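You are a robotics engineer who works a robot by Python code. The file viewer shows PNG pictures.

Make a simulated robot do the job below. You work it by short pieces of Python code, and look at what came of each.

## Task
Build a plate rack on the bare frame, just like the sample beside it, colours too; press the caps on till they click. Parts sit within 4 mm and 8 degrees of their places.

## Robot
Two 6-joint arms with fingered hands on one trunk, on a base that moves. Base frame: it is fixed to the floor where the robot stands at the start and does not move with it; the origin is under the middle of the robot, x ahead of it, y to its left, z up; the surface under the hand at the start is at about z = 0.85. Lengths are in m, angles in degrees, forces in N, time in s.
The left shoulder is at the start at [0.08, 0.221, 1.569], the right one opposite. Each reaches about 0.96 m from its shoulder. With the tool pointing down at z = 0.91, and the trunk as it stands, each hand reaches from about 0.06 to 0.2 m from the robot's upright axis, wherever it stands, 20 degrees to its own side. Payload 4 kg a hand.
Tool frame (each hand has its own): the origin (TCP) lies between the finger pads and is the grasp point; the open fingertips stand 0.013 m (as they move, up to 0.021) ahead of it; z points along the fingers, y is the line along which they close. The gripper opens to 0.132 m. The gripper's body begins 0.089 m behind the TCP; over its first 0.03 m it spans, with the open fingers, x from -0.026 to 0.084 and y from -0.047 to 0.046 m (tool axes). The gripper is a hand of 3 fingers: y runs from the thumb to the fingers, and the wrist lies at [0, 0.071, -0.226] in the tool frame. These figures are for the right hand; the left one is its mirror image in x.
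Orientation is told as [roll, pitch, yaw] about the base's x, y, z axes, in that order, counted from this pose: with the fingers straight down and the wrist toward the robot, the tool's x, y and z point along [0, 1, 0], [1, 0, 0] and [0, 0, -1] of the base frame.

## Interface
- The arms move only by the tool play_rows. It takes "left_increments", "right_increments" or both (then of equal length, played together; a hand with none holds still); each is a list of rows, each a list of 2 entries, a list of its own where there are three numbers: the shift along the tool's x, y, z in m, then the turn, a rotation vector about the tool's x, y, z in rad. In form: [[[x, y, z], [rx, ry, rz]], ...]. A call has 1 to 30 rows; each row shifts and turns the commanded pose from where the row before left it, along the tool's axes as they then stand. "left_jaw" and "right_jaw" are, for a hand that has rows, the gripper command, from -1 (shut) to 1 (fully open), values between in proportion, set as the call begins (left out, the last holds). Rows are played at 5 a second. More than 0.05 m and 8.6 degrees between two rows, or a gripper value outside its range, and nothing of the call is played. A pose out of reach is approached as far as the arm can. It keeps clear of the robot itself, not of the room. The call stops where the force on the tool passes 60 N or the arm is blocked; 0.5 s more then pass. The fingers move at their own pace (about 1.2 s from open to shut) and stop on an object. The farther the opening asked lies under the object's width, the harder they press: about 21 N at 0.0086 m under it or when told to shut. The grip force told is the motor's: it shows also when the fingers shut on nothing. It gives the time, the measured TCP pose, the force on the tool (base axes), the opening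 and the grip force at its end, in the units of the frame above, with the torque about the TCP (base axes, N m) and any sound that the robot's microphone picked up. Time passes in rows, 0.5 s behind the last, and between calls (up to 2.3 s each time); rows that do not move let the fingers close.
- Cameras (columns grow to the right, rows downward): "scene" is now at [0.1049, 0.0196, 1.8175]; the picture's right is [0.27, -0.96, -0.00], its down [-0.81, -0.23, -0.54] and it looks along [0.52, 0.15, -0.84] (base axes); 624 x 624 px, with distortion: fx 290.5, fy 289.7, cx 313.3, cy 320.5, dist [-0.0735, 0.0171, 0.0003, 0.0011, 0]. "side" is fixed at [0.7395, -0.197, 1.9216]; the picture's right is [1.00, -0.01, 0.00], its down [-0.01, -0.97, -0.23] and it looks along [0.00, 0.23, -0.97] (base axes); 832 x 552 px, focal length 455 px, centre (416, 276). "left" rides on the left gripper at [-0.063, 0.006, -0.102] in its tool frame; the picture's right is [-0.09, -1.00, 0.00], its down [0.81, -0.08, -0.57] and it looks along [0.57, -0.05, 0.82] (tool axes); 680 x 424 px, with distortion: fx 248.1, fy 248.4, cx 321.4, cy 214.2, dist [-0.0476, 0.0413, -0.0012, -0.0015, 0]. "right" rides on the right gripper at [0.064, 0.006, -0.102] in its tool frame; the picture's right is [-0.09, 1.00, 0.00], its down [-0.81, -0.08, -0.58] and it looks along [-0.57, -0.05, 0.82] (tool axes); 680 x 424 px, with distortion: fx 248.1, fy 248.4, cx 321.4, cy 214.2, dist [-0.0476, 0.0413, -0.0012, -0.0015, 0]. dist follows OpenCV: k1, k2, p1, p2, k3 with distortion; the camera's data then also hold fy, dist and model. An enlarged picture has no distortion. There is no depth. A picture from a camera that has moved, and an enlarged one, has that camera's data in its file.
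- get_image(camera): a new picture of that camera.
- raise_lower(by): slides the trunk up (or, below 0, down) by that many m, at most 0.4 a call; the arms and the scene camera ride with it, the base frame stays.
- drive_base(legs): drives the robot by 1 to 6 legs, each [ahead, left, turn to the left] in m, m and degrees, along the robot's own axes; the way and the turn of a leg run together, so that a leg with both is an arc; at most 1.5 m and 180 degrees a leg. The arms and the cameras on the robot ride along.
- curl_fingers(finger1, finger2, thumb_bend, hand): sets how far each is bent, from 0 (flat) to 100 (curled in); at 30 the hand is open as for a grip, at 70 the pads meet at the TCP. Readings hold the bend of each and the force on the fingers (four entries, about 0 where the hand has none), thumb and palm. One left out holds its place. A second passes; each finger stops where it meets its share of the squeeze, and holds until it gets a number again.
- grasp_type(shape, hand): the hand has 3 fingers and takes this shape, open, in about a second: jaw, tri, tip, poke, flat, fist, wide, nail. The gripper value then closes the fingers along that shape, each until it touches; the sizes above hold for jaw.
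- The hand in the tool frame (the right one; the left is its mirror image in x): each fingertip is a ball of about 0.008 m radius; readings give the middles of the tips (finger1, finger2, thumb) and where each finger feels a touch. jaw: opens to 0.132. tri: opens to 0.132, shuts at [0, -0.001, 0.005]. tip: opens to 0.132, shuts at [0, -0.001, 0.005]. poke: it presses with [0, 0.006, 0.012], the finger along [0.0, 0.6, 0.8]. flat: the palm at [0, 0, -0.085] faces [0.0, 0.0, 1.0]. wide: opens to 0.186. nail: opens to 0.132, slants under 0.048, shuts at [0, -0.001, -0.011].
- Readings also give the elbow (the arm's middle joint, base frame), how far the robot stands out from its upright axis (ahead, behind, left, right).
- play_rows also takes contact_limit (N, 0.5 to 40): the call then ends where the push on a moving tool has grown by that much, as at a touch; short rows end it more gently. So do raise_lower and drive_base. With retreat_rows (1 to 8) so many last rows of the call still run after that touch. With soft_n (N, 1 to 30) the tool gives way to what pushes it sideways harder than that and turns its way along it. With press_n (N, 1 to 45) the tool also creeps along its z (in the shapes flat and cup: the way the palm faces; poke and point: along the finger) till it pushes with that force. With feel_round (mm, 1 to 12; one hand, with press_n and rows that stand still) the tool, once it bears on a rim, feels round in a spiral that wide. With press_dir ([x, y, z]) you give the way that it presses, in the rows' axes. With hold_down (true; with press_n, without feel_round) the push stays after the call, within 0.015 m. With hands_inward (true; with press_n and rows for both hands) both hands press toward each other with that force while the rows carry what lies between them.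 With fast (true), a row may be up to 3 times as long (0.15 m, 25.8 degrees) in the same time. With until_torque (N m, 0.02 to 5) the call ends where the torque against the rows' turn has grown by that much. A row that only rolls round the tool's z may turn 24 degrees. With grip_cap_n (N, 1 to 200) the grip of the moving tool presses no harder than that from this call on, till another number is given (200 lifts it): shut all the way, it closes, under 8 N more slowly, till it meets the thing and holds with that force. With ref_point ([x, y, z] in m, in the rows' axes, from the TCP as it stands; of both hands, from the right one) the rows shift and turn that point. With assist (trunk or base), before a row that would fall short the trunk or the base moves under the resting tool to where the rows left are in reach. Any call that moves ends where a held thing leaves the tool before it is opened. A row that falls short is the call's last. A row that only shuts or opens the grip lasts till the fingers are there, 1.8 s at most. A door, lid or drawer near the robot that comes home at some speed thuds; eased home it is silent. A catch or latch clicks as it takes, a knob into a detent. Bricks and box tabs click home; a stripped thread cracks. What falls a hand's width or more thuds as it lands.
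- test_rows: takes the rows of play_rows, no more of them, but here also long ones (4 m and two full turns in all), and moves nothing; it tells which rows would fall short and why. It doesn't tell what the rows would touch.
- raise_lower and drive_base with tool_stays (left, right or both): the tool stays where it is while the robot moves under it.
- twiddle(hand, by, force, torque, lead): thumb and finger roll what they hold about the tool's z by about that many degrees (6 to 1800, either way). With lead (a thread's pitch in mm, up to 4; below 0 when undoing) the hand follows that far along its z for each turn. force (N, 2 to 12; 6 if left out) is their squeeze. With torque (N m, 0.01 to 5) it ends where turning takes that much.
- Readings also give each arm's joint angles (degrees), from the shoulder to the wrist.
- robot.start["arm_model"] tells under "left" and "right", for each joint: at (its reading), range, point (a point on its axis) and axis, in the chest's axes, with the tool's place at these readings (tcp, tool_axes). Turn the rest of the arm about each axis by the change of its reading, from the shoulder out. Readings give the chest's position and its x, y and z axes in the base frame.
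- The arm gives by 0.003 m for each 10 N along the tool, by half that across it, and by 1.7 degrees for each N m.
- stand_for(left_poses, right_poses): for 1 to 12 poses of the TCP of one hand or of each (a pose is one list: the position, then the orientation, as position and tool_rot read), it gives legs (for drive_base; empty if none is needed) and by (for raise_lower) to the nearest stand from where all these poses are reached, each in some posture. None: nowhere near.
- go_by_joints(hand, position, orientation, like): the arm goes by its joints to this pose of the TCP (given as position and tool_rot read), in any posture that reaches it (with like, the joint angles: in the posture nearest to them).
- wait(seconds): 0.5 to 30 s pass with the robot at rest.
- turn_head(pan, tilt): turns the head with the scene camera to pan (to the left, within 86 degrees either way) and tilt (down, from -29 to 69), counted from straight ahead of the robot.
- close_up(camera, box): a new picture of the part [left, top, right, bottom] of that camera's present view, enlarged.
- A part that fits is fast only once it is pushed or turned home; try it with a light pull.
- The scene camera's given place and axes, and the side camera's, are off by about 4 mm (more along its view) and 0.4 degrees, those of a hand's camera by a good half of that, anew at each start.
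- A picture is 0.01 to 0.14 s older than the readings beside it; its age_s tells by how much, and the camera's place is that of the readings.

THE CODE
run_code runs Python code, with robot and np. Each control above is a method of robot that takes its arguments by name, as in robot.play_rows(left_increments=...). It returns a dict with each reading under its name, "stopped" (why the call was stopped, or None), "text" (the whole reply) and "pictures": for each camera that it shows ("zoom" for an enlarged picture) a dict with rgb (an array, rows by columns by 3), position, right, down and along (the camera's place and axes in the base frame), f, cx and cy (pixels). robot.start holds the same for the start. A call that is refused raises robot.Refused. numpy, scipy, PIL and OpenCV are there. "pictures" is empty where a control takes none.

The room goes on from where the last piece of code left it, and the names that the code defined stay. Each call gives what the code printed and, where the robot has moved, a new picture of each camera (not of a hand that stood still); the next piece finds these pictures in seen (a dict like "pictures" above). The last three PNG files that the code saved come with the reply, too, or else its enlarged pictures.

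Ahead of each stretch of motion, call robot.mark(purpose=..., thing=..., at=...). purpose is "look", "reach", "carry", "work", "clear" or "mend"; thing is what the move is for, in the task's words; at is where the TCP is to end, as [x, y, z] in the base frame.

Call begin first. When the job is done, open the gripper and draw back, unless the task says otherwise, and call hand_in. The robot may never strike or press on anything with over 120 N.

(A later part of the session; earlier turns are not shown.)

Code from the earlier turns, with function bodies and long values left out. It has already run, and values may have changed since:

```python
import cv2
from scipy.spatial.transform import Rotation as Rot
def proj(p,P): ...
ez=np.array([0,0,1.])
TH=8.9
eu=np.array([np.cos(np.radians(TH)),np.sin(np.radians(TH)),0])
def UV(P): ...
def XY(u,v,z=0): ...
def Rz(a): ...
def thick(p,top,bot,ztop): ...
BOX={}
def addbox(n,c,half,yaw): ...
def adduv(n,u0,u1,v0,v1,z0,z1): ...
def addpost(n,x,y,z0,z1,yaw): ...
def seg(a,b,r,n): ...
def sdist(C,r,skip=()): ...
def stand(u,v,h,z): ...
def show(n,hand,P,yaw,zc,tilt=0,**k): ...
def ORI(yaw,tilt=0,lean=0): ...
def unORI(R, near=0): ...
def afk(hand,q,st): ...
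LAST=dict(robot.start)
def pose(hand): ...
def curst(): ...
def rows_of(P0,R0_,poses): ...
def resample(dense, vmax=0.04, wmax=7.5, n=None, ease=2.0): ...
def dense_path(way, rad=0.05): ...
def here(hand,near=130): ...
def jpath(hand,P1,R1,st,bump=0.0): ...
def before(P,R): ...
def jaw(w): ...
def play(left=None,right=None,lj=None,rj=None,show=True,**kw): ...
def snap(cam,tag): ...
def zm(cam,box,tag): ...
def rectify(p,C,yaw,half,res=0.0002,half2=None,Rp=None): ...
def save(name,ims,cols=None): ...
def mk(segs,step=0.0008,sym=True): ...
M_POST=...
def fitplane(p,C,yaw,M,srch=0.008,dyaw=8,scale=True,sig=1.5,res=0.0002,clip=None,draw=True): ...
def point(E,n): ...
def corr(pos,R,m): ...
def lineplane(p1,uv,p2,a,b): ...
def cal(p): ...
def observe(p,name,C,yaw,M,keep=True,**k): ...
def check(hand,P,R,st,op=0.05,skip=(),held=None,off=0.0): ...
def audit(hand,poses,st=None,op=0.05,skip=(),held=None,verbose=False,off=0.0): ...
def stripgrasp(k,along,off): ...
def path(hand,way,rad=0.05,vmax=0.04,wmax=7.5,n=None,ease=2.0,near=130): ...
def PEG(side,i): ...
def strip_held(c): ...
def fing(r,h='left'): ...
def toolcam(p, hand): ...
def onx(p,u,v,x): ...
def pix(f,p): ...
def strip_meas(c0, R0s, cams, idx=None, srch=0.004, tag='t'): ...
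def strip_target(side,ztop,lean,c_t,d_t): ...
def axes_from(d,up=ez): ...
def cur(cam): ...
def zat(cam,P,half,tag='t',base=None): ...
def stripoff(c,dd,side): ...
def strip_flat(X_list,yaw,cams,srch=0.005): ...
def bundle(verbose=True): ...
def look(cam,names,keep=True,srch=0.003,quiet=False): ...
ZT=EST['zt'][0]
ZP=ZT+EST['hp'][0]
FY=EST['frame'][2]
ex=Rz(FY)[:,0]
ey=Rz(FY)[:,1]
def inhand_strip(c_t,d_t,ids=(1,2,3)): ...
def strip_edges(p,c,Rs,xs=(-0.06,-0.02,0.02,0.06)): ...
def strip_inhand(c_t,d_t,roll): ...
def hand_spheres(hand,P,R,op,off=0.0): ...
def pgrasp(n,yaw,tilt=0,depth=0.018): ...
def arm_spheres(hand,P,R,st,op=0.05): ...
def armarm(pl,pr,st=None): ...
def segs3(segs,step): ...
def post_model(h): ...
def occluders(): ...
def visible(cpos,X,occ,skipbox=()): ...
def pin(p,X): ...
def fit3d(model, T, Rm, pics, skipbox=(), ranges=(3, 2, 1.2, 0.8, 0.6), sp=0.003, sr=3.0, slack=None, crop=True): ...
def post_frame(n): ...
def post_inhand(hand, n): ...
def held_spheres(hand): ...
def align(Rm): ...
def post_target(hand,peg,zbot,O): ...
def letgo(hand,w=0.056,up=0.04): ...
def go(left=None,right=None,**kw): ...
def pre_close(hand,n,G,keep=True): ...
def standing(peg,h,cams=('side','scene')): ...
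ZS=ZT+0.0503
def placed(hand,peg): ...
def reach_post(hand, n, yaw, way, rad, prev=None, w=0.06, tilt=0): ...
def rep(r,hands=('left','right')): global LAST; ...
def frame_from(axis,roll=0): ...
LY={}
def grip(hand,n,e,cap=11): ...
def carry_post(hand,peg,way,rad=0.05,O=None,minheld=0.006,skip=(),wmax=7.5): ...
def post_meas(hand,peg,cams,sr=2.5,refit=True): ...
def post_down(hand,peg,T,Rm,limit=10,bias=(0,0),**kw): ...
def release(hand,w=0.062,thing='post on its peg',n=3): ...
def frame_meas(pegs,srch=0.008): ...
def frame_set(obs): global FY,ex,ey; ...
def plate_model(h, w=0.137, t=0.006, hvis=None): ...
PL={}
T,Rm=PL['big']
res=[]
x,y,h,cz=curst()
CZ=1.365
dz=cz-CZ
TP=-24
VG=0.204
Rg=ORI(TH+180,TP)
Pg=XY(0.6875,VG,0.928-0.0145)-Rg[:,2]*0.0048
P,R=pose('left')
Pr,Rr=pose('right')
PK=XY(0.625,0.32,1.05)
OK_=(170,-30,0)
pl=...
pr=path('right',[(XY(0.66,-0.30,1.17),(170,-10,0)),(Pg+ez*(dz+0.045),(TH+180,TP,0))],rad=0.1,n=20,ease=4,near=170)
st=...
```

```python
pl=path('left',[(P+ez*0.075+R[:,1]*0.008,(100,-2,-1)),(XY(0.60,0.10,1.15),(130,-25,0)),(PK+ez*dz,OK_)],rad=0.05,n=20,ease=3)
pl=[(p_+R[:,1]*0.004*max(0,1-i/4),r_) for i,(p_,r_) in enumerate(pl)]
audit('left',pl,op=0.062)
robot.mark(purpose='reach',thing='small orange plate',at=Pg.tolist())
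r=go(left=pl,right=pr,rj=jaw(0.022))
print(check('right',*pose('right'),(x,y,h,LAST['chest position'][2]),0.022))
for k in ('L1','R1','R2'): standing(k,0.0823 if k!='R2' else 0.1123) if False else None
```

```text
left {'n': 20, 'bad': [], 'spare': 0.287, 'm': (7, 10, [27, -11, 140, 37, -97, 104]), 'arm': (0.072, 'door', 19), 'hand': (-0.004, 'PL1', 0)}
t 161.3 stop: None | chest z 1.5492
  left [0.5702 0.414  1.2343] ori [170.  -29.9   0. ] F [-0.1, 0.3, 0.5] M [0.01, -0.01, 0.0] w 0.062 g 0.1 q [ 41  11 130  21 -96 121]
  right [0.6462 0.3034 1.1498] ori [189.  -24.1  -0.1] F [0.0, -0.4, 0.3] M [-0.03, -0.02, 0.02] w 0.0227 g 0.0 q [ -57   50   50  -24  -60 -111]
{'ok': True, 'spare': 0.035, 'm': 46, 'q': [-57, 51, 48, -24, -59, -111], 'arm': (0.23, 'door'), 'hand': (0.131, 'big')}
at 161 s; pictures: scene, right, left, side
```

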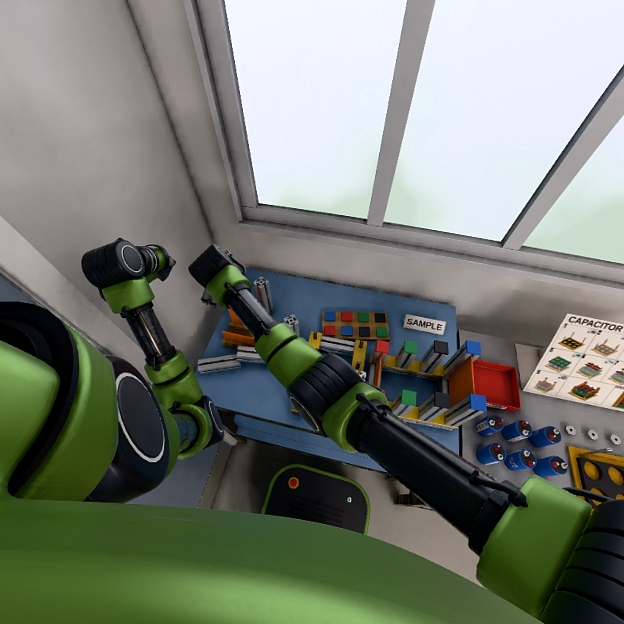

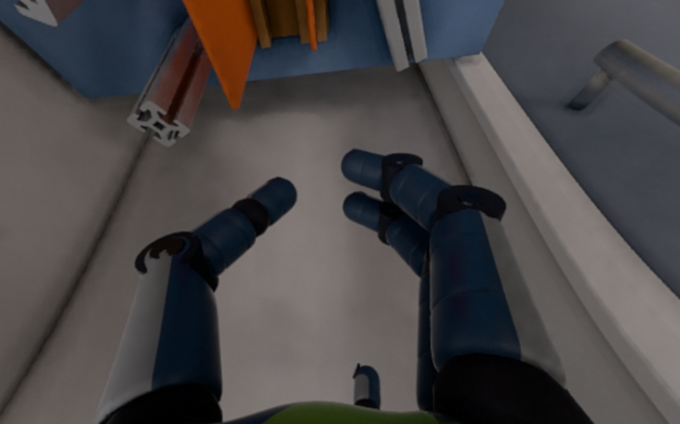

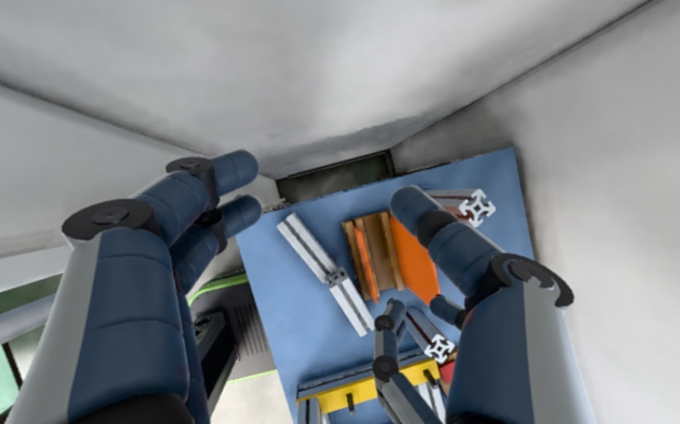

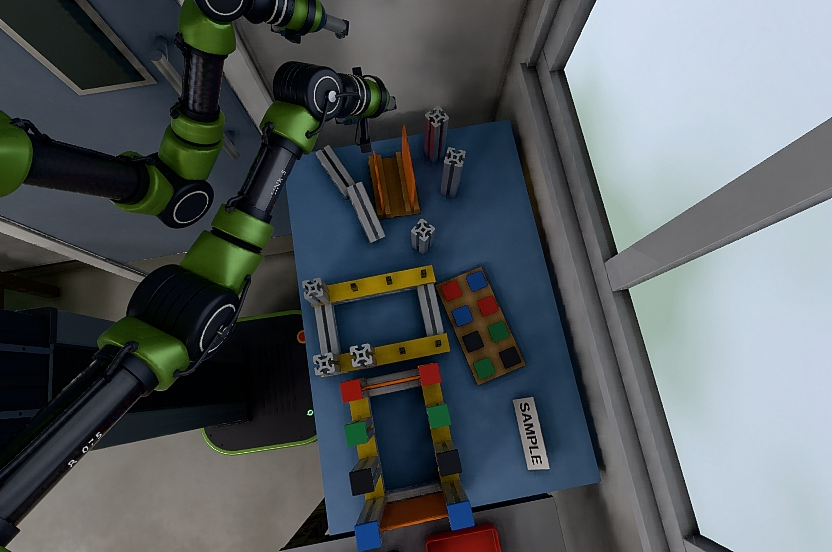

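```python
TOP={}
def top_side(peg,h,cam='side'):
    X=PEG(peg[0],int(peg[1]))+ez*(ZP-0.0374+h); p=cal(zat(cam,X,0.035)); f=fitplane(p,X,FY,M_POST,srch=0.005,dyaw=4,scale=False); d=f['X']-X
    print(peg,cam,'off along/across',np.round(np.array([d@ex,d@ey])*1e3,2),'yaw %.2f'%(f['yaw']-FY),'score %.2f'%f['score']); TOP[peg]=(f['X'],f['yaw']); return f['im']
ims=[top_side('L1',0.08),top_side('R1',0.08),top_side('R2',0.11)]; save('c.png',ims)
T1=XY(0.563,0.288,ZT+0.02); R1=frame_from(T1-XY(0.613,0.153,ZT+0.02))
for nm,(T0,R0_) in (('X1',(T1,R1)),('X2',LY['X2'])):
    C=T0-R0_[:,2]*0.07; pics=[cal(zat(c,C,0.085)) for c in ('side','left','scene')]
    T,Rm,ims=fit3d(post_model(0.14),T0,R0_,pics,(nm,),ranges=(5,3,2,1.2,0.8),sp=0.006,sr=4,slack=[0.0002,0.002,0.0003])
    print(nm,UV(T),UV(T-Rm[:,2]*0.14),'yaw',np.degrees(np.arctan2(Rm[1,2],Rm[0,2])),'pitch',np.degrees(np.arcsin(Rm[2,2])),'roll',np.degrees(np.arcsin(Rm[2,0])))
    LY[nm+'n']=(T,Rm); save('a.png' if nm=='X1' else 'b.png',ims)
```

```text
L1 side off along/across [-0.03  0.2 ] yaw 0.30 score 5.42
R1 side off along/across [-0.21  0.61] yaw -0.04 score 5.75
R2 side off along/across [0.1 0.7] yaw -0.38 score 6.23
  fit n [204, 203, 407] median mm 0.35 shifts [[0.0, -0.0, -0.0], [0.1, 0.1, -0.1], [-0.0, -0.0, -0.0]]
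X1 [0.5649 0.2858 0.8683] [0.6159 0.1558 0.879 ] yaw 120.31819790686701 pitch -4.383377318975739 roll 0.947955048401709
  fit n [276, 398, 334] median mm 0.14 shifts [[-0.0, -0.0, -0.0], [1.6, 0.1, -0.9], [0.0, 0.1, 0.0]]
X2 [0.6273 0.1661 0.9118] [0.6623 0.0368 0.8709] yaw 114.07545115940492 pitch 16.973563301187873 roll -2.0069200863508554
at 161 s; pictures: c.png, a.png, b.png
```

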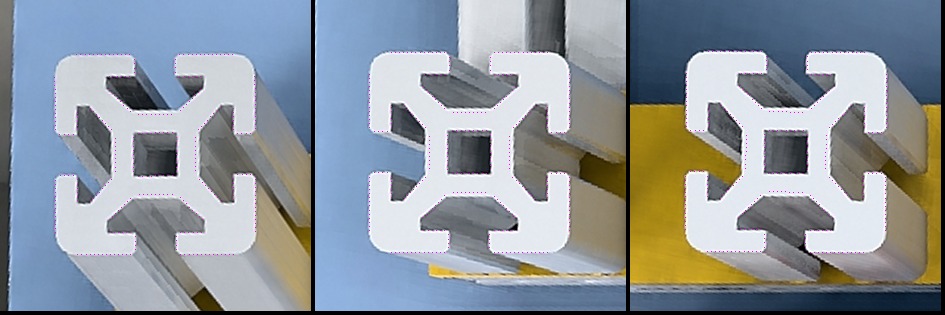

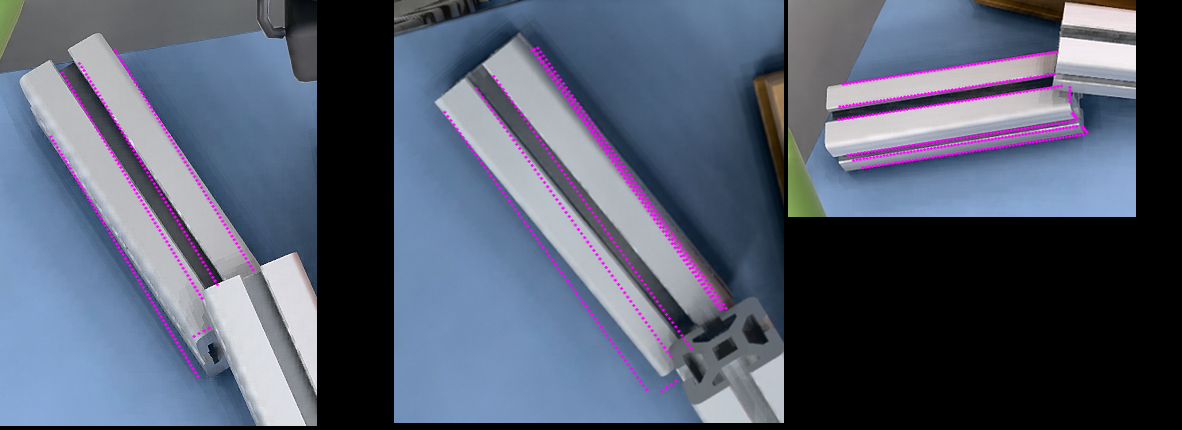

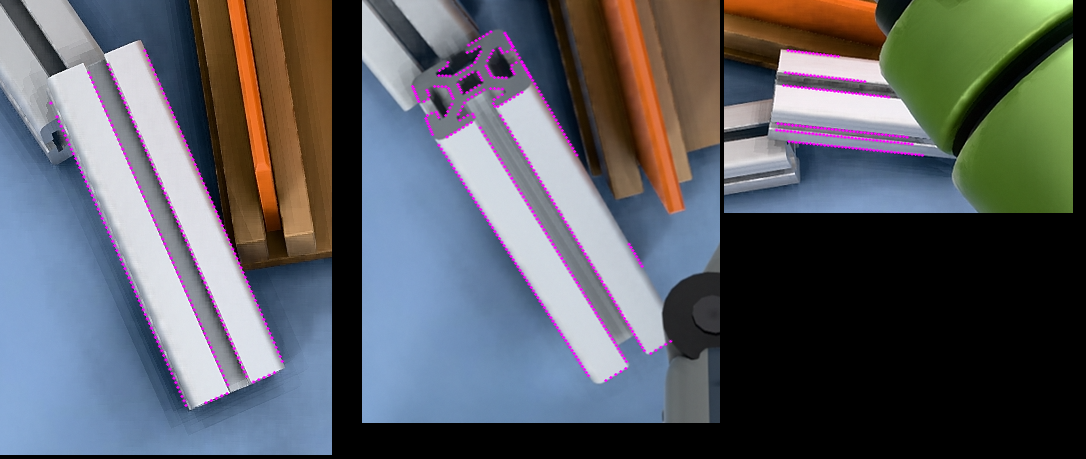

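```python
r=rep(robot.raise_lower(by=-0.19))
def plate_meas(nm,T0,Rm0,cams,h,hv=None,sr=3,sp=0.003,half=0.085,ranges=(3,2,1.2,0.8,0.6),hand='right',fn='a.png',slack=None):
    pics=[cal(zat(c,T0-ez*(hv or h)/2,half if c!=hand else 0.075)) if c not in('left','right') else cal(zm(c,[0,0,680,424],'t')) for c in cams]
    T,Rm,ims=fit3d(plate_model(h,0.136,0.006,hv),T0,Rm0,pics,(nm,),sr=sr,sp=sp,ranges=ranges,slack=slack or [0.003 if c in('left','right') else 0.0002 for c in cams]); save(fn,ims); return T,Rm
T,Rm=plate_meas('small',*PL['small'],['right'],0.07,0.04,sr=0.5,slack=[1e-5]); print(UV(T),np.degrees(Rot.from_matrix(Rz(-TH)@Rm).as_rotvec()),UV(pose('right')[0]),UV(Pg))
```

```text
t 164.1 stop: None | chest z 1.3597
  left [0.5695 0.4138 1.044 ] ori [170.  -29.9   0. ] F [0.1, 0.1, -0.2] M [0.02, -0.02, 0.0] w 0.062 g 0.1 q [ 41  11 130  21 -96 121]
  right [0.6446 0.3046 0.9615] ori [188.9 -24.1  -0.2] F [-0.3, 0.5, -0.1] M [0.0, 0.0, 0.03] w 0.0227 g 0.2 q [ -57   50   50  -24  -60 -111]
  fit n [76] median mm 0.06 shifts [[-0.0, 0.0, 0.0]]
[0.6868 0.1741 0.9285] [ 0.0068 -0.0281  0.096 ] [0.684  0.2012 0.9615] [0.6875 0.202  0.9179]
at 164 s; pictures: scene, right, left, side, a.png
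```

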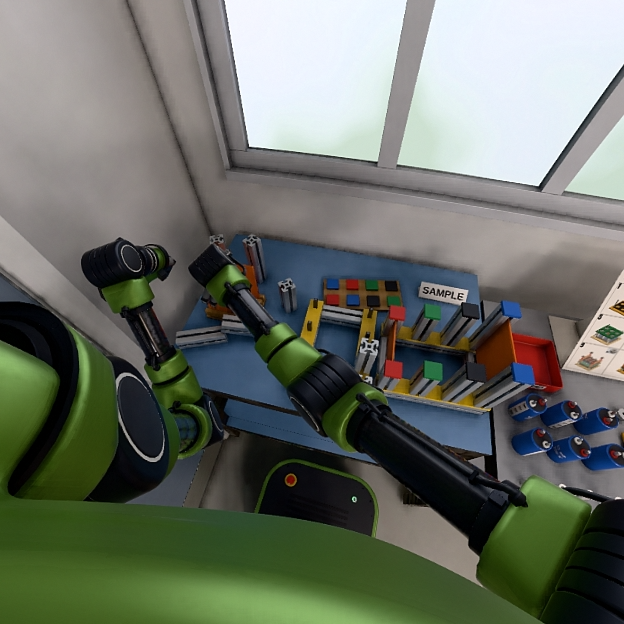

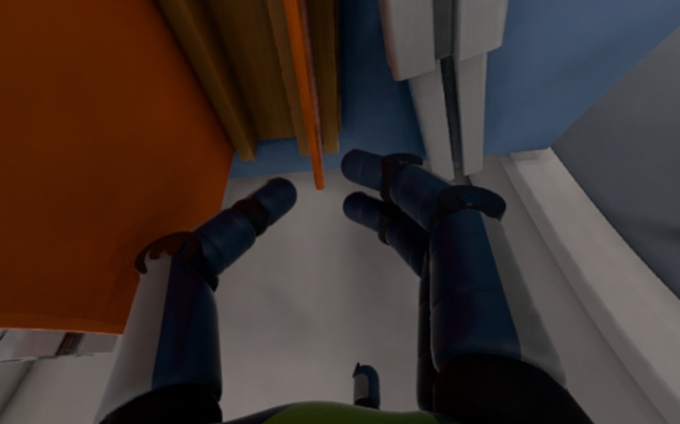

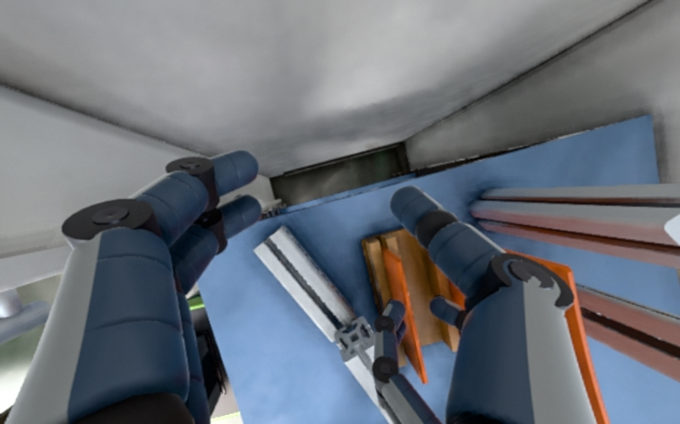

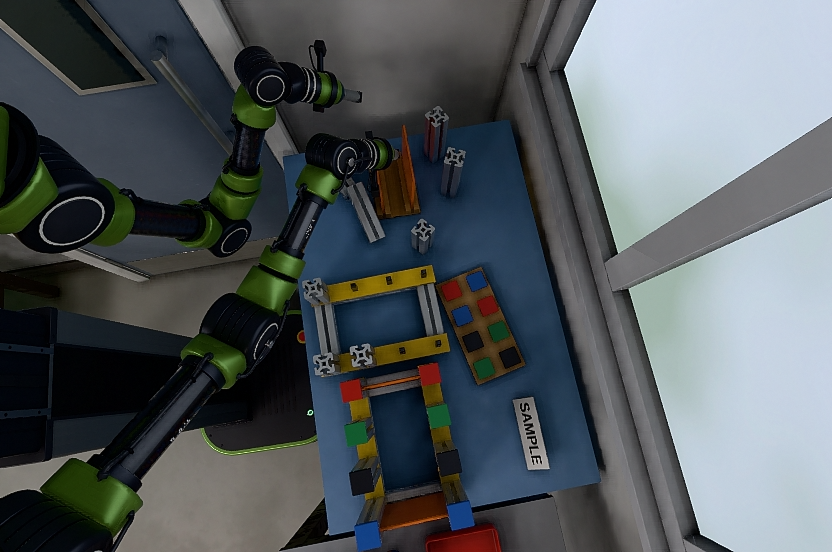

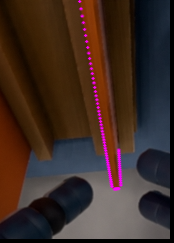

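```python
P,R=pose('right'); Pg2=Pg+eu*(-0.0007)
pr=[(Pg2+ez*d,Rg) for d in (0.038,0.027,0.016,0.007,0.002,0.0)]
audit('right',pr,op=0.0227,skip=('small',))
r=go(right=pr); fing(r,'right')
T,Rm=plate_meas('small',*PL['small'],['right'],0.07,0.04,sr=0.5,slack=[1e-5]); P,R=pose('right'); print(UV(T),UV(P),R.T@(T-P))
```

```text
right {'n': 6, 'bad': [], 'spare': 0.019, 'm': (37, 4, [-57, 52, 39, -26, -52, -107]), 'arm': (0.118, 'PL1', 4), 'hand': (0.007, 'X2', 5)}
t 165.7 stop: None | chest z 1.3597
  right [0.6487 0.3043 0.917 ] ori [188.9 -23.9  -0.2] F [-0.9, 0.2, 0.2] M [-0.01, -0.01, 0.0] w 0.0227 g 0.0 q [ -56   51   41  -26  -53 -108]
  bend [63.0, 63.0, 63.0] ff [0.0, 0.1, 0.0, 0.1, 0.0, 0.0] tips [[0.0121, 0.0182, 0.0048], [-0.0119, 0.019, 0.0041], [0.0002, -0.0198, 0.0034]] touch None
  fit n [84] median mm 0.07 shifts [[-0.0, -0.0, -0.0]]
[0.6859 0.1735 0.9273] [0.688  0.2003 0.917 ] [ 0.0203  0.0021 -0.0202]
at 166 s; pictures: scene, right, side, a.png
```

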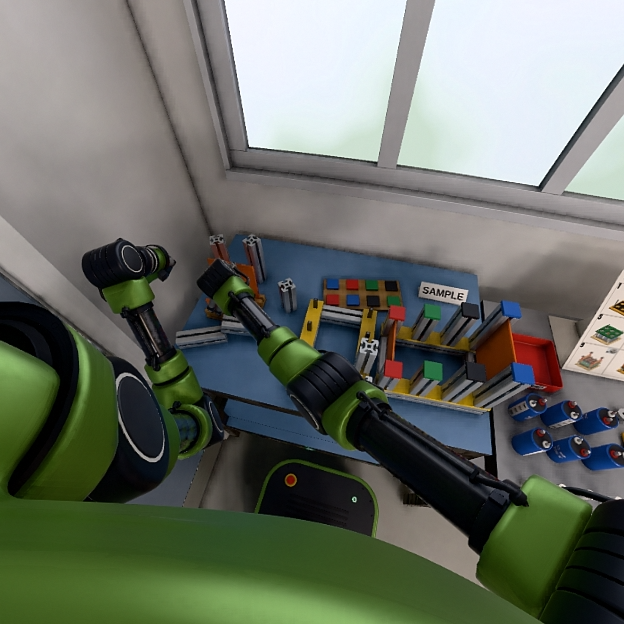

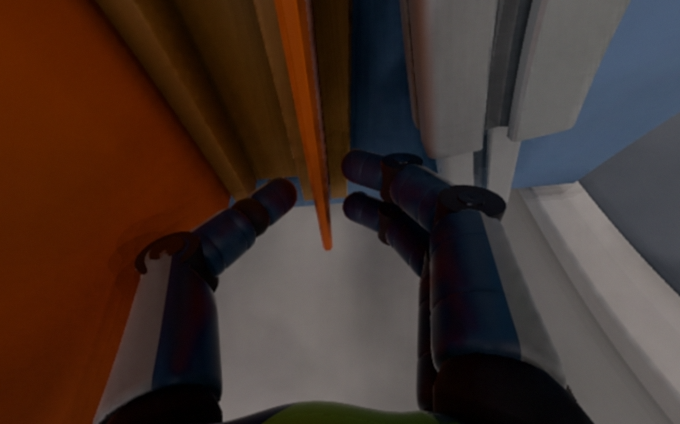

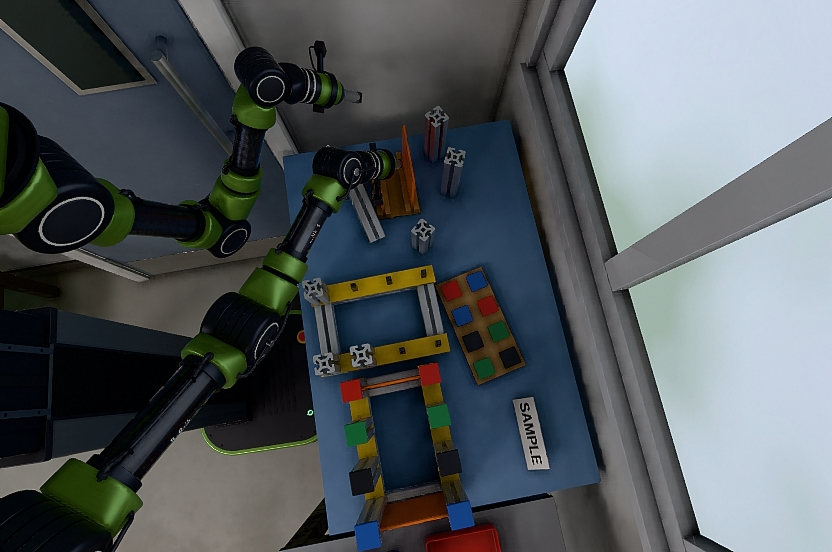

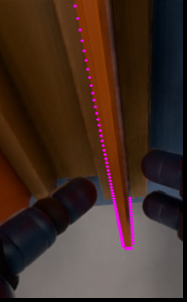

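```python
P,R=pose('right')
r=play(right=[(P+R[:,1]*0.0022,R)]*3,rj=-1,grip_cap_n=14); fing(r,'right')
T,Rm=plate_meas('small',*PL['small'],['right','side','left'],0.07,0.04,sr=2); P,R=pose('right'); print(UV(T),np.degrees(Rot.from_matrix(Rz(-TH)@Rm).as_rotvec()),UV(P),R.T@(T-P))
```

```text
t 166.9 stop: None | chest z 1.3597
  right [0.6472 0.304  0.9171] ori [189.  -24.   -0.1] F [0.6, 0.2, -0.7] M [0.0, -0.01, 0.0] w 0.001 g 14.0 q [ -57   50   42  -26  -53 -108]
  bend [70.0, 70.0, 69.0] ff [1.7, 1.3, 0.1, 0.0, 2.8, 0.1] tips [[0.0118, 0.0088, 0.0065], [-0.0122, 0.0074, 0.0059], [0.0001, -0.0123, 0.0046]] touch [[0.0129, 0.0006, 0.0055], [-0.0113, 0.0007, 0.006], [0.0, -0.0054, 0.0043]]
  fit n [36, 12, 83] median mm 0.08 shifts [[0.5, 0.1, 0.0], [-0.0, -0.0, 0.0], [0.4, 0.0, 0.2]]
[0.6875 0.1735 0.9282] [ 0.0445 -0.3171 -0.2241] [0.6864 0.2002 0.9171] [ 0.0199 -0.0009 -0.021 ]
at 167 s; pictures: scene, right, side, a.png
```

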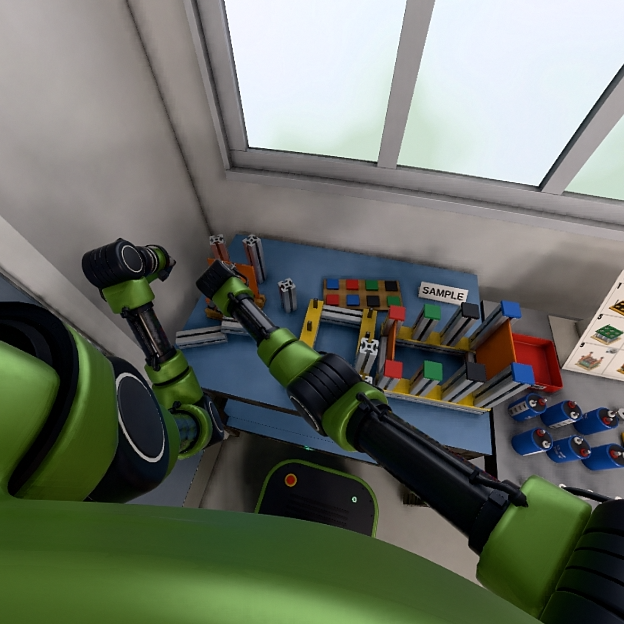

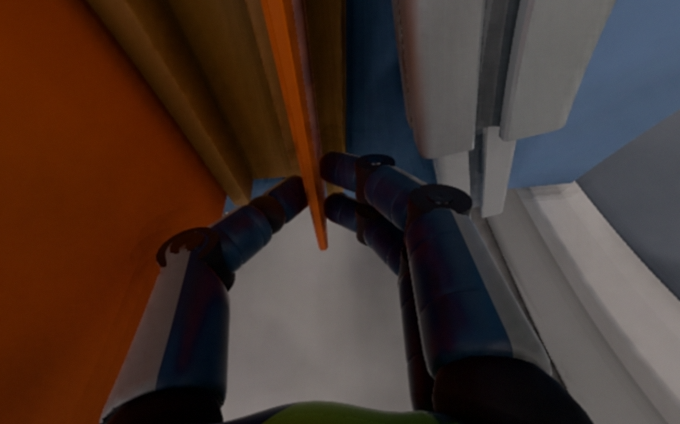

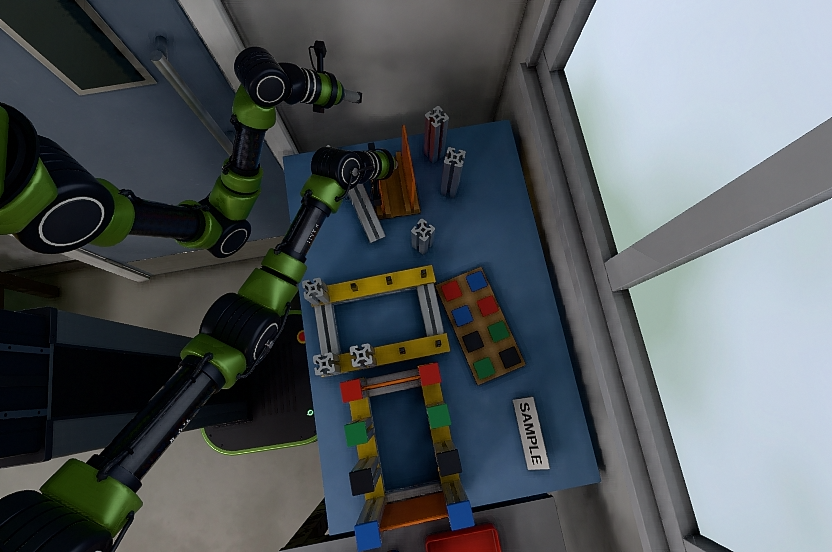

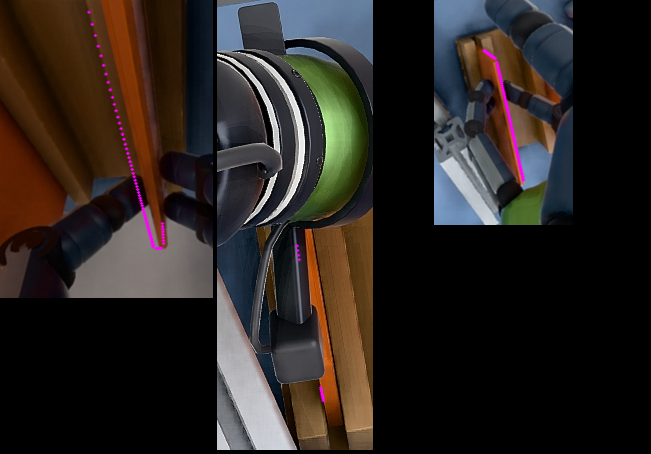

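```python
P,R=pose('right'); HP=('small',R.T@(T-P),R.T@Rm)
Pt=(PEG('L',1)+PEG('R',1))/2
robot.mark(purpose='carry',thing='small orange plate into the slots of the two short posts',at=(Pt+ez*0.96+ey*0.027).tolist())
r=go(right=[(P+ez*d,R) for d in (0.001,0.006,0.016,0.03,0.045)],grip_cap_n=200); fing(r,'right')
P,R=pose('right'); T,Rm=plate_meas('small',P+R@HP[1],R@HP[2],['right','side','left'],0.07,sr=4); print(UV(T),np.degrees(Rot.from_matrix(Rz(-TH)@Rm).as_rotvec()),UV(P),R.T@(T-P))
```

```text
t 168.4 stop: None | chest z 1.3597
  right [0.6455 0.3046 0.961 ] ori [189. -24.   0.] F [0.4, -0.3, -0.2] M [-0.01, 0.0, 0.03] w 0.0045 g 20.9 q [ -57   50   50  -24  -60 -111]
  bend [70.0, 70.0, 68.0] ff [9.5, 9.8, 0.0, 0.0, 19.4, 0.0] tips [[0.0121, 0.0076, 0.0054], [-0.0116, 0.0073, 0.0054], [-0.0002, -0.0098, 0.0033]] touch [[0.0127, 0.0018, 0.004], [-0.0112, 0.0016, 0.0036], [0.0003, -0.0045, 0.0025]]
  fit n [92, 45, 111] median mm 0.18 shifts [[-3.0, -0.1, 1.2], [0.0, -0.0, -0.0], [-1.6, 0.8, -0.9]]
[0.6868 0.1742 0.9717] [ 2.1801 -0.8159 -1.7463] [0.6849 0.2011 0.961 ] [ 0.0202 -0.0019 -0.0207]
at 168 s; pictures: scene, right, side, a.png
```

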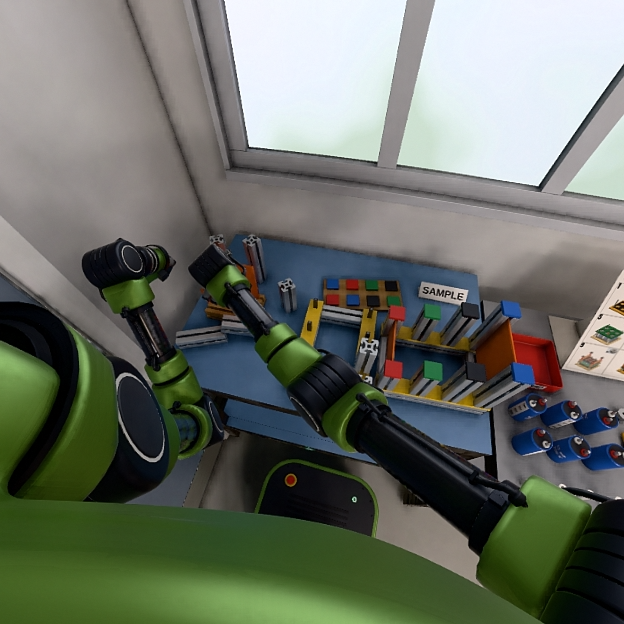

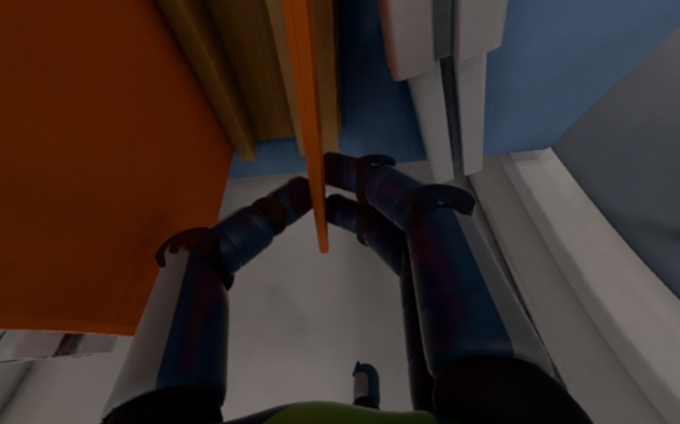

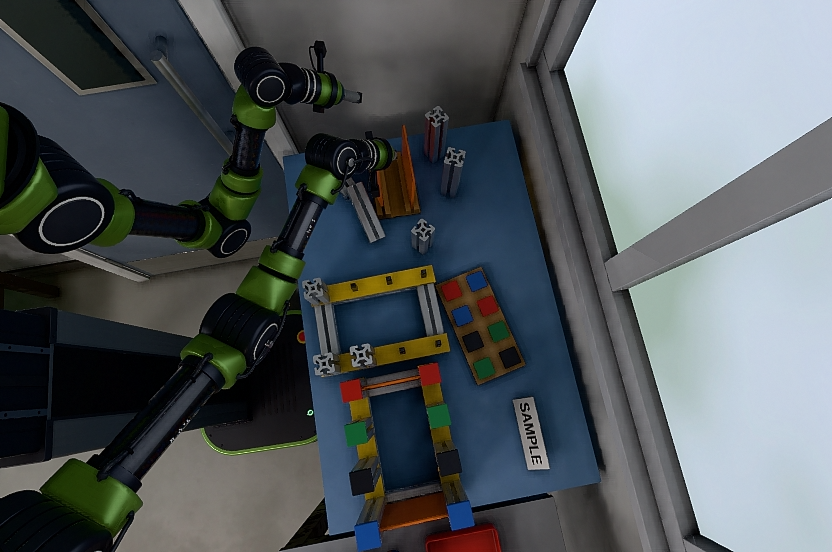

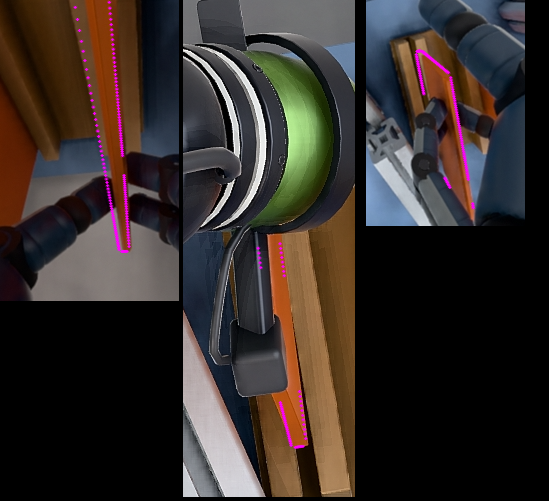

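```python
def plate_spheres(t,Rt,h):
    pts=np.array([[0,y,-z] for y in np.linspace(-0.065,0.065,14) for z in np.linspace(0.003,h-0.003,int(h/0.01))]); return t+pts@Rt.T,np.full(len(pts),0.005)
BOX.pop('small',None)
P,R=pose('right'); t,Rt=HP[1],HP[2]
Rh=ORI(FY+180,TP); Pt=(TOP['L1'][0]+TOP['R1'][0])/2; Ph=Pt+ez*(0.011+0.07)-Rh@t; oh=(FY+180,TP,0)
pr=path('right',[(P+ez*0.06,(189,TP,0)),(XY(0.53,-0.04,Ph[2]+0.012),oh),(Ph+ez*0.008,oh),(Ph,oh)],rad=0.06,vmax=0.038,ease=3,near=180)
o=audit('right',pr,op=0.006,held=plate_spheres(t,Rt,0.07)); print(armarm([pose('left')],pr))
assert o['held'][0]>0.006 and not o['bad']
r=go(right=pr); fing(r,'right')
P,R=pose('right'); T,Rm=P+R@t,R@Rt
save('b.png',[zat('side',T-ez*0.05,0.075)['rgb']]); save('c.png',[zat('scene',T-ez*0.05,0.11)['rgb']])
```

```text
right {'n': 15, 'bad': [], 'spare': 0.036, 'm': (5, 14, [-46, 6, 142, -12, -103, -136]), 'arm': (0.077, 'PR1', 5), 'hand': (0.021, 'big', 0), 'held': (0.009, 'PL1', 14)}
0.053
t 172.0 stop: None | chest z 1.3596
  right [ 0.5293 -0.0516  1.0531] ori [190.3 -23.5   0.2] F [0.3, 0.1, -0.6] M [0.03, -0.02, -0.03] w 0.0045 g 21.1 q [ -47    6  142  -14 -103 -136]
  bend [70.0, 70.0, 68.0] ff [9.3, 9.5, 0.0, 0.1, 18.7, 0.1] tips [[0.0121, 0.0076, 0.0054], [-0.0116, 0.0073, 0.0054], [-0.0002, -0.0098, 0.0033]] touch [[0.0132, 0.0017, 0.0037], [-0.0113, 0.0022, 0.0032], [0.0, -0.0039, 0.0033]]
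at 172 s; pictures: scene, right, side, b.png, c.png
```

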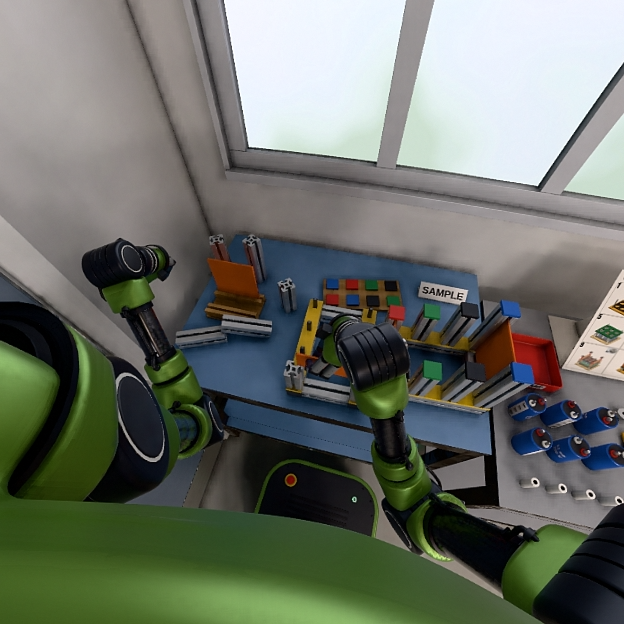

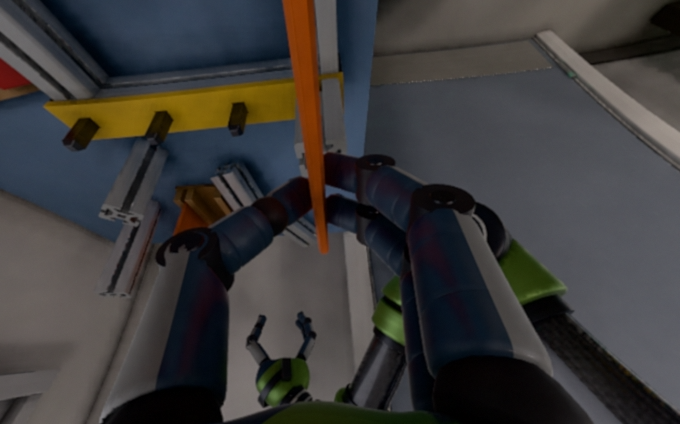

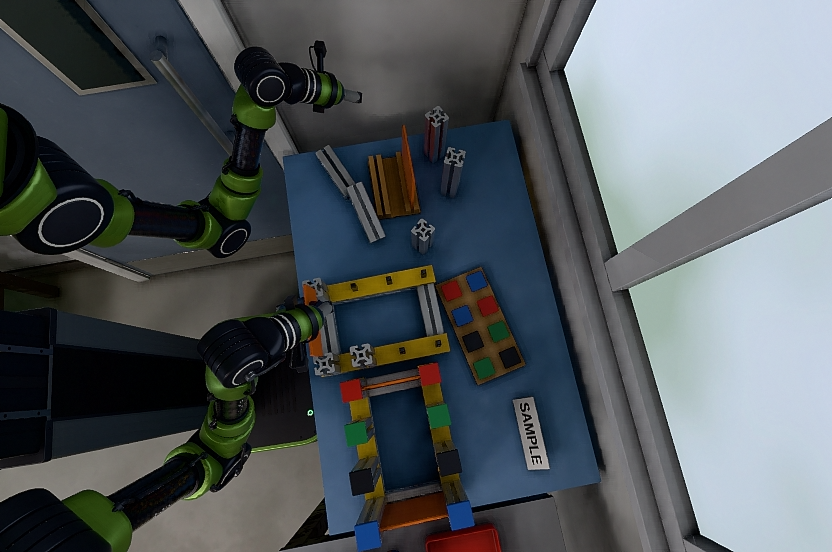

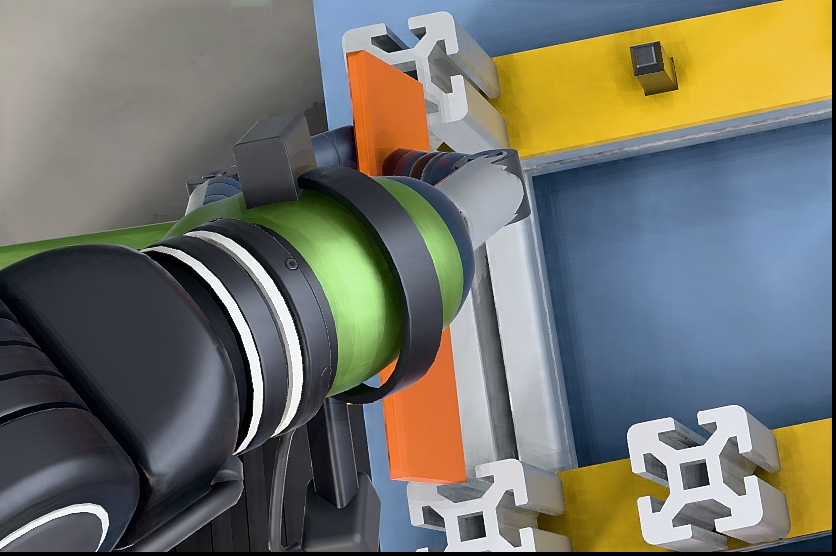

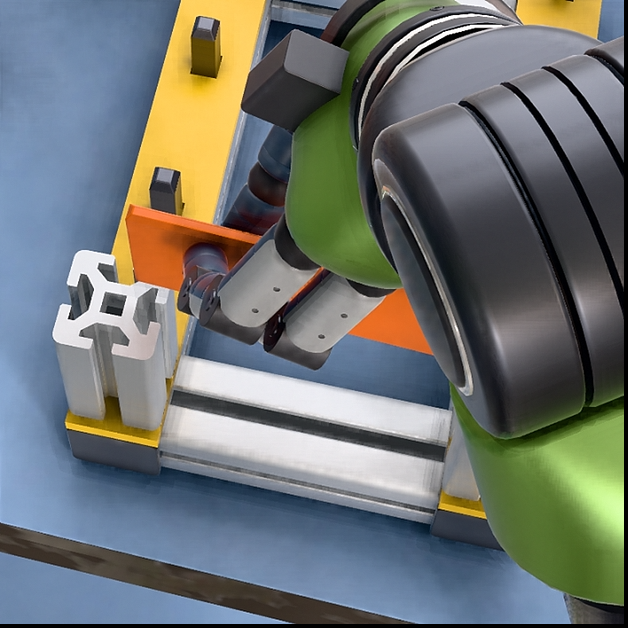

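```python
ims=[]
for s in (1,-1):
    p=cal(zat('side',T+Rm[:,1]*0.068*s-ez*0.04,0.02)); uv=proj(p,T+Rm[:,1]*0.068*s-ez*0.04)[0].astype(int); im=p['rgb'][max(0,uv[1]-90):uv[1]+90,max(0,uv[0]-110):uv[0]+110]; ims.append(cv2.resize(im,None,fx=3.5,fy=3.5,interpolation=cv2.INTER_CUBIC))
save('b.png',ims)
pics=[cal(zat('side',T-ez*0.04,0.075)),cal(zat('scene',T-ez*0.04,0.085)),cal(zm('right',[200,0,620,262],'t'))]
T1,Rm1,ims=fit3d(plate_model(0.07),T,Rm,pics,('small',),sr=6,sp=0.004,ranges=(4,3,2,1.2,0.8,0.6),slack=[0.0002,0.0004,0.003]); save('a.png',[cv2.resize(i,None,fx=1.6,fy=1.6) for i in ims])
def plate_err(T,Rm,h,i):
    L,Rr=TOP['L%d'%i][0],TOP['R%d'%i][0]; o=[]
    for s,X in ((1,L),(-1,Rr)):
        B=T-Rm[:,2]*h+Rm[:,1]*0.068*s; d=B-(X-s*ey*0.012); o.append(np.round(np.array([d@ex,d@ey,d[2]])*1e3,2))
    a=np.degrees(Rot.from_matrix(Rz(-FY)@Rm).as_rotvec()); print('  lower corners off (along,across,up): L',o[0],'R',o[1],'rot',np.round(a,2))
plate_err(T1,Rm1,0.07,1)
```

```text
fit n [116, 68, 124] median mm 0.09 shifts [[0.0, 0.0, -0.0], [-0.0, -0.1, -0.0], [-1.4, 1.3, 1.4]]
  lower corners off (along,across,up): L [ 5.3   2.77 13.84] R [-0.23  2.51 11.33] rot [ 0.99 -3.36 -2.43]
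at 172 s; pictures: b.png
```

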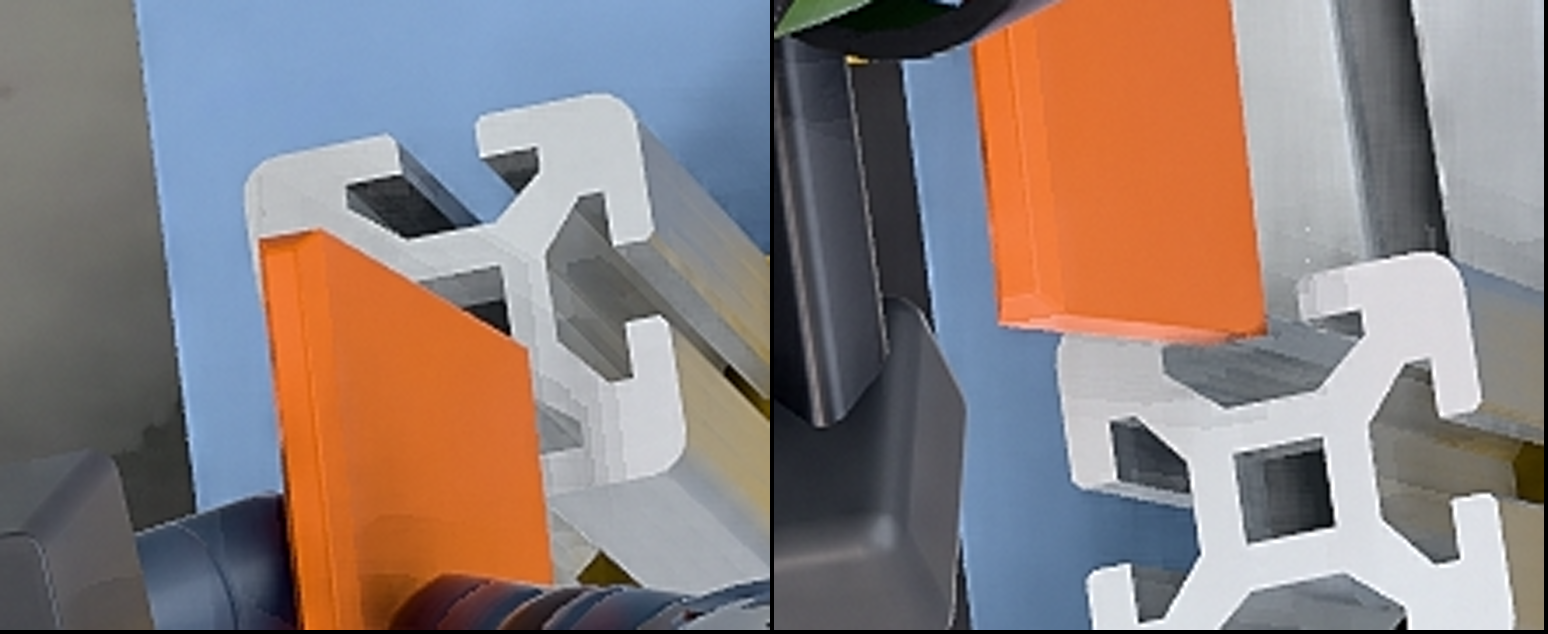

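```python
def plate_model(h,w=0.136,t=0.006,hvis=None,tip=0.001,ch=0.004):
    hv=hvis or h; X=t/2; Y=w/2
    poly=np.array([(tip,0),(X,-ch),(X,-h+ch),(tip,-h),(-tip,-h),(-X,-h+ch),(-X,-ch),(-tip,0)])
    def f(c):
        n=len(poly); c2=np.array([c[0],c[2]]); vis=[]
        for i in range(n):
            a,b=poly[i],poly[(i+1)%n]; d=b-a; nn=np.array([-d[1],d[0]]); vis.append((c2-a)@nn>0)
        sg=[]
        for i in range(n):
            if vis[i-1]!=vis[i] and poly[i][1]>-hv-1e-6: sg.append(([poly[i][0],-Y+0.002,poly[i][1]],[poly[i][0],Y-0.002,poly[i][1]]))
            a,b=poly[i].copy(),poly[(i+1)%n].copy()
            if abs(a[1]-b[1])>0.02:
                a[1]=max(a[1],-hv); b[1]=max(b[1],-hv)
                for sy in (1,-1):
                    if vis[i]!=(c[1]*sy>Y): sg.append(([a[0],sy*Y,a[1]],[b[0],sy*Y,b[1]]))
        return segs3(sg,0.0015)
    return f
T1,Rm1,ims=fit3d(plate_model(0.07),T1,Rm1,pics,('small',),sr=6,sp=0.004,ranges=(3,2,1.2,0.8,0.6),slack=[0.0002,0.0004,0.003]); save('d.png',[cv2.resize(i,None,fx=1.6,fy=1.6) for i in ims])
plate_err(T1,Rm1,0.07,1); print(R.T@(T1-P))
```

```text
fit n [131, 83, 156] median mm 0.07 shifts [[-0.0, -0.0, -0.0], [0.1, 0.2, 0.1], [-1.2, -0.2, 1.0]]
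  lower corners off (along,across,up): L [ 6.94  3.07 17.43] R [ 1.61  2.8  14.79] rot [ 1.01 -5.08 -2.37]
[ 0.0195  0.0008 -0.0244]
at 172 s; pictures: none, as the robot has not moved
```

```python
print([i.shape for i in ims])
for nm,i in zip('abc',ims): save(nm+'.png',[cv2.resize(i,None,fx=1.5,fy=1.5)])
```

```text
[(530, 219, 3), (261, 486, 3), (423, 208, 3)]
at 172 s; pictures: a.png, b.png, c.png
```

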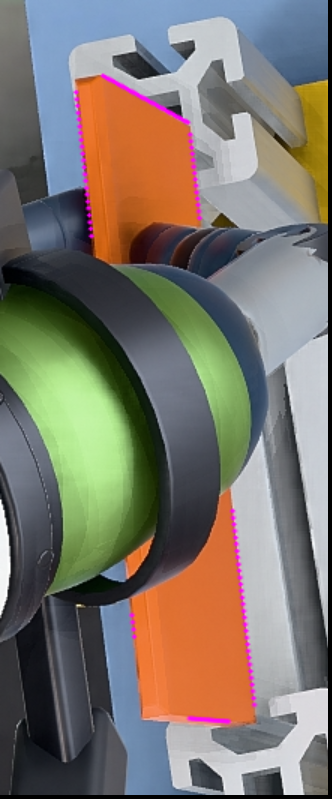

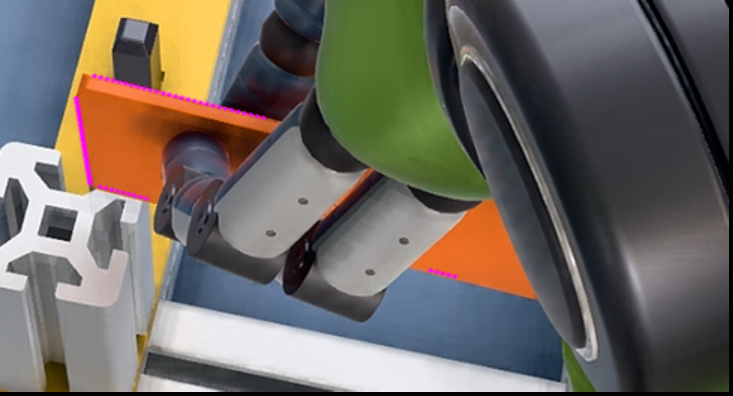

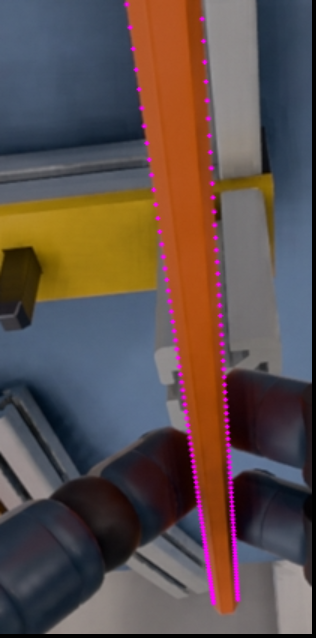

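```python
def plate_target(i,h,gap):
    L,Rr=TOP['L%d'%i][0],TOP['R%d'%i][0]; d=L-Rr; yaw=np.degrees(np.arctan2(d[1],d[0]))-90
    return (L+Rr)/2+ez*(gap+h),Rz(yaw)
def move_part(hand,T,Rm,Tt,Rt_):
    P,R=pose(hand); dR=Rt_@Rm.T; return Tt+dR@(P-T),dR@R
def lerp(P0,R0_,P1,R1,fs): 
    rv=Rot.from_matrix(R0_.T@R1).as_rotvec(); return [(P0+(P1-P0)*f,R0_@Rot.from_rotvec(rv*f).as_matrix()) for f in fs]
P,R=pose('right'); HP=('small',R.T@(T1-P),R.T@Rm1)
P1,R1=move_part('right',T1,Rm1,*plate_target(1,0.07,0.005))
r=go(right=lerp(P,R,P1,R1,(0.35,0.75,1,1)))
def plate_fit(hand,h,i,cams=('side','scene','right'),ranges=(3,2,1.2,0.8,0.6),hv=None):
    global HP
    P,R=pose(hand); T,Rm=P+R@HP[1],R@HP[2]
    pics=[cal(zat(c,T-ez*(h*0.55),0.075+(h-0.07)*0.3)) if c in('side','scene') else cal(zm(c,[130,0,550,262],'t')) for c in cams]
    T,Rm,ims=fit3d(plate_model(h,hvis=hv),T,Rm,pics,(HP[0],),sr=2,sp=0.003,ranges=ranges,slack=[{'side':0.0002,'scene':0.0004}.get(c,0.003) for c in cams]); save('a.png',ims)
    plate_err(T,Rm,h,i); HP=(HP[0],R.T@(T-P),R.T@Rm); return T,Rm
T,Rm=plate_fit('right',0.07,1)
```

```text
t 173.3 stop: None | chest z 1.3596
  right [ 0.5287 -0.056   1.0423] ori [190.7 -22.7  -5.4] F [0.0, 0.7, 0.3] M [0.08, 0.0, 0.02] w 0.0044 g 20.9 q [ -44    7  139   -8 -106 -137]
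  fit n [96, 112, 155] median mm 0.09 shifts [[0.0, -0.0, -0.0], [-0.1, 0.1, 0.0], [-1.2, -0.2, 0.7]]
  lower corners off (along,across,up): L [-1.57 -0.53  5.11] R [-1.27 -0.94  4.48] rot [0.26 0.67 0.06]
at 173 s; pictures: scene, right, side, a.png
```

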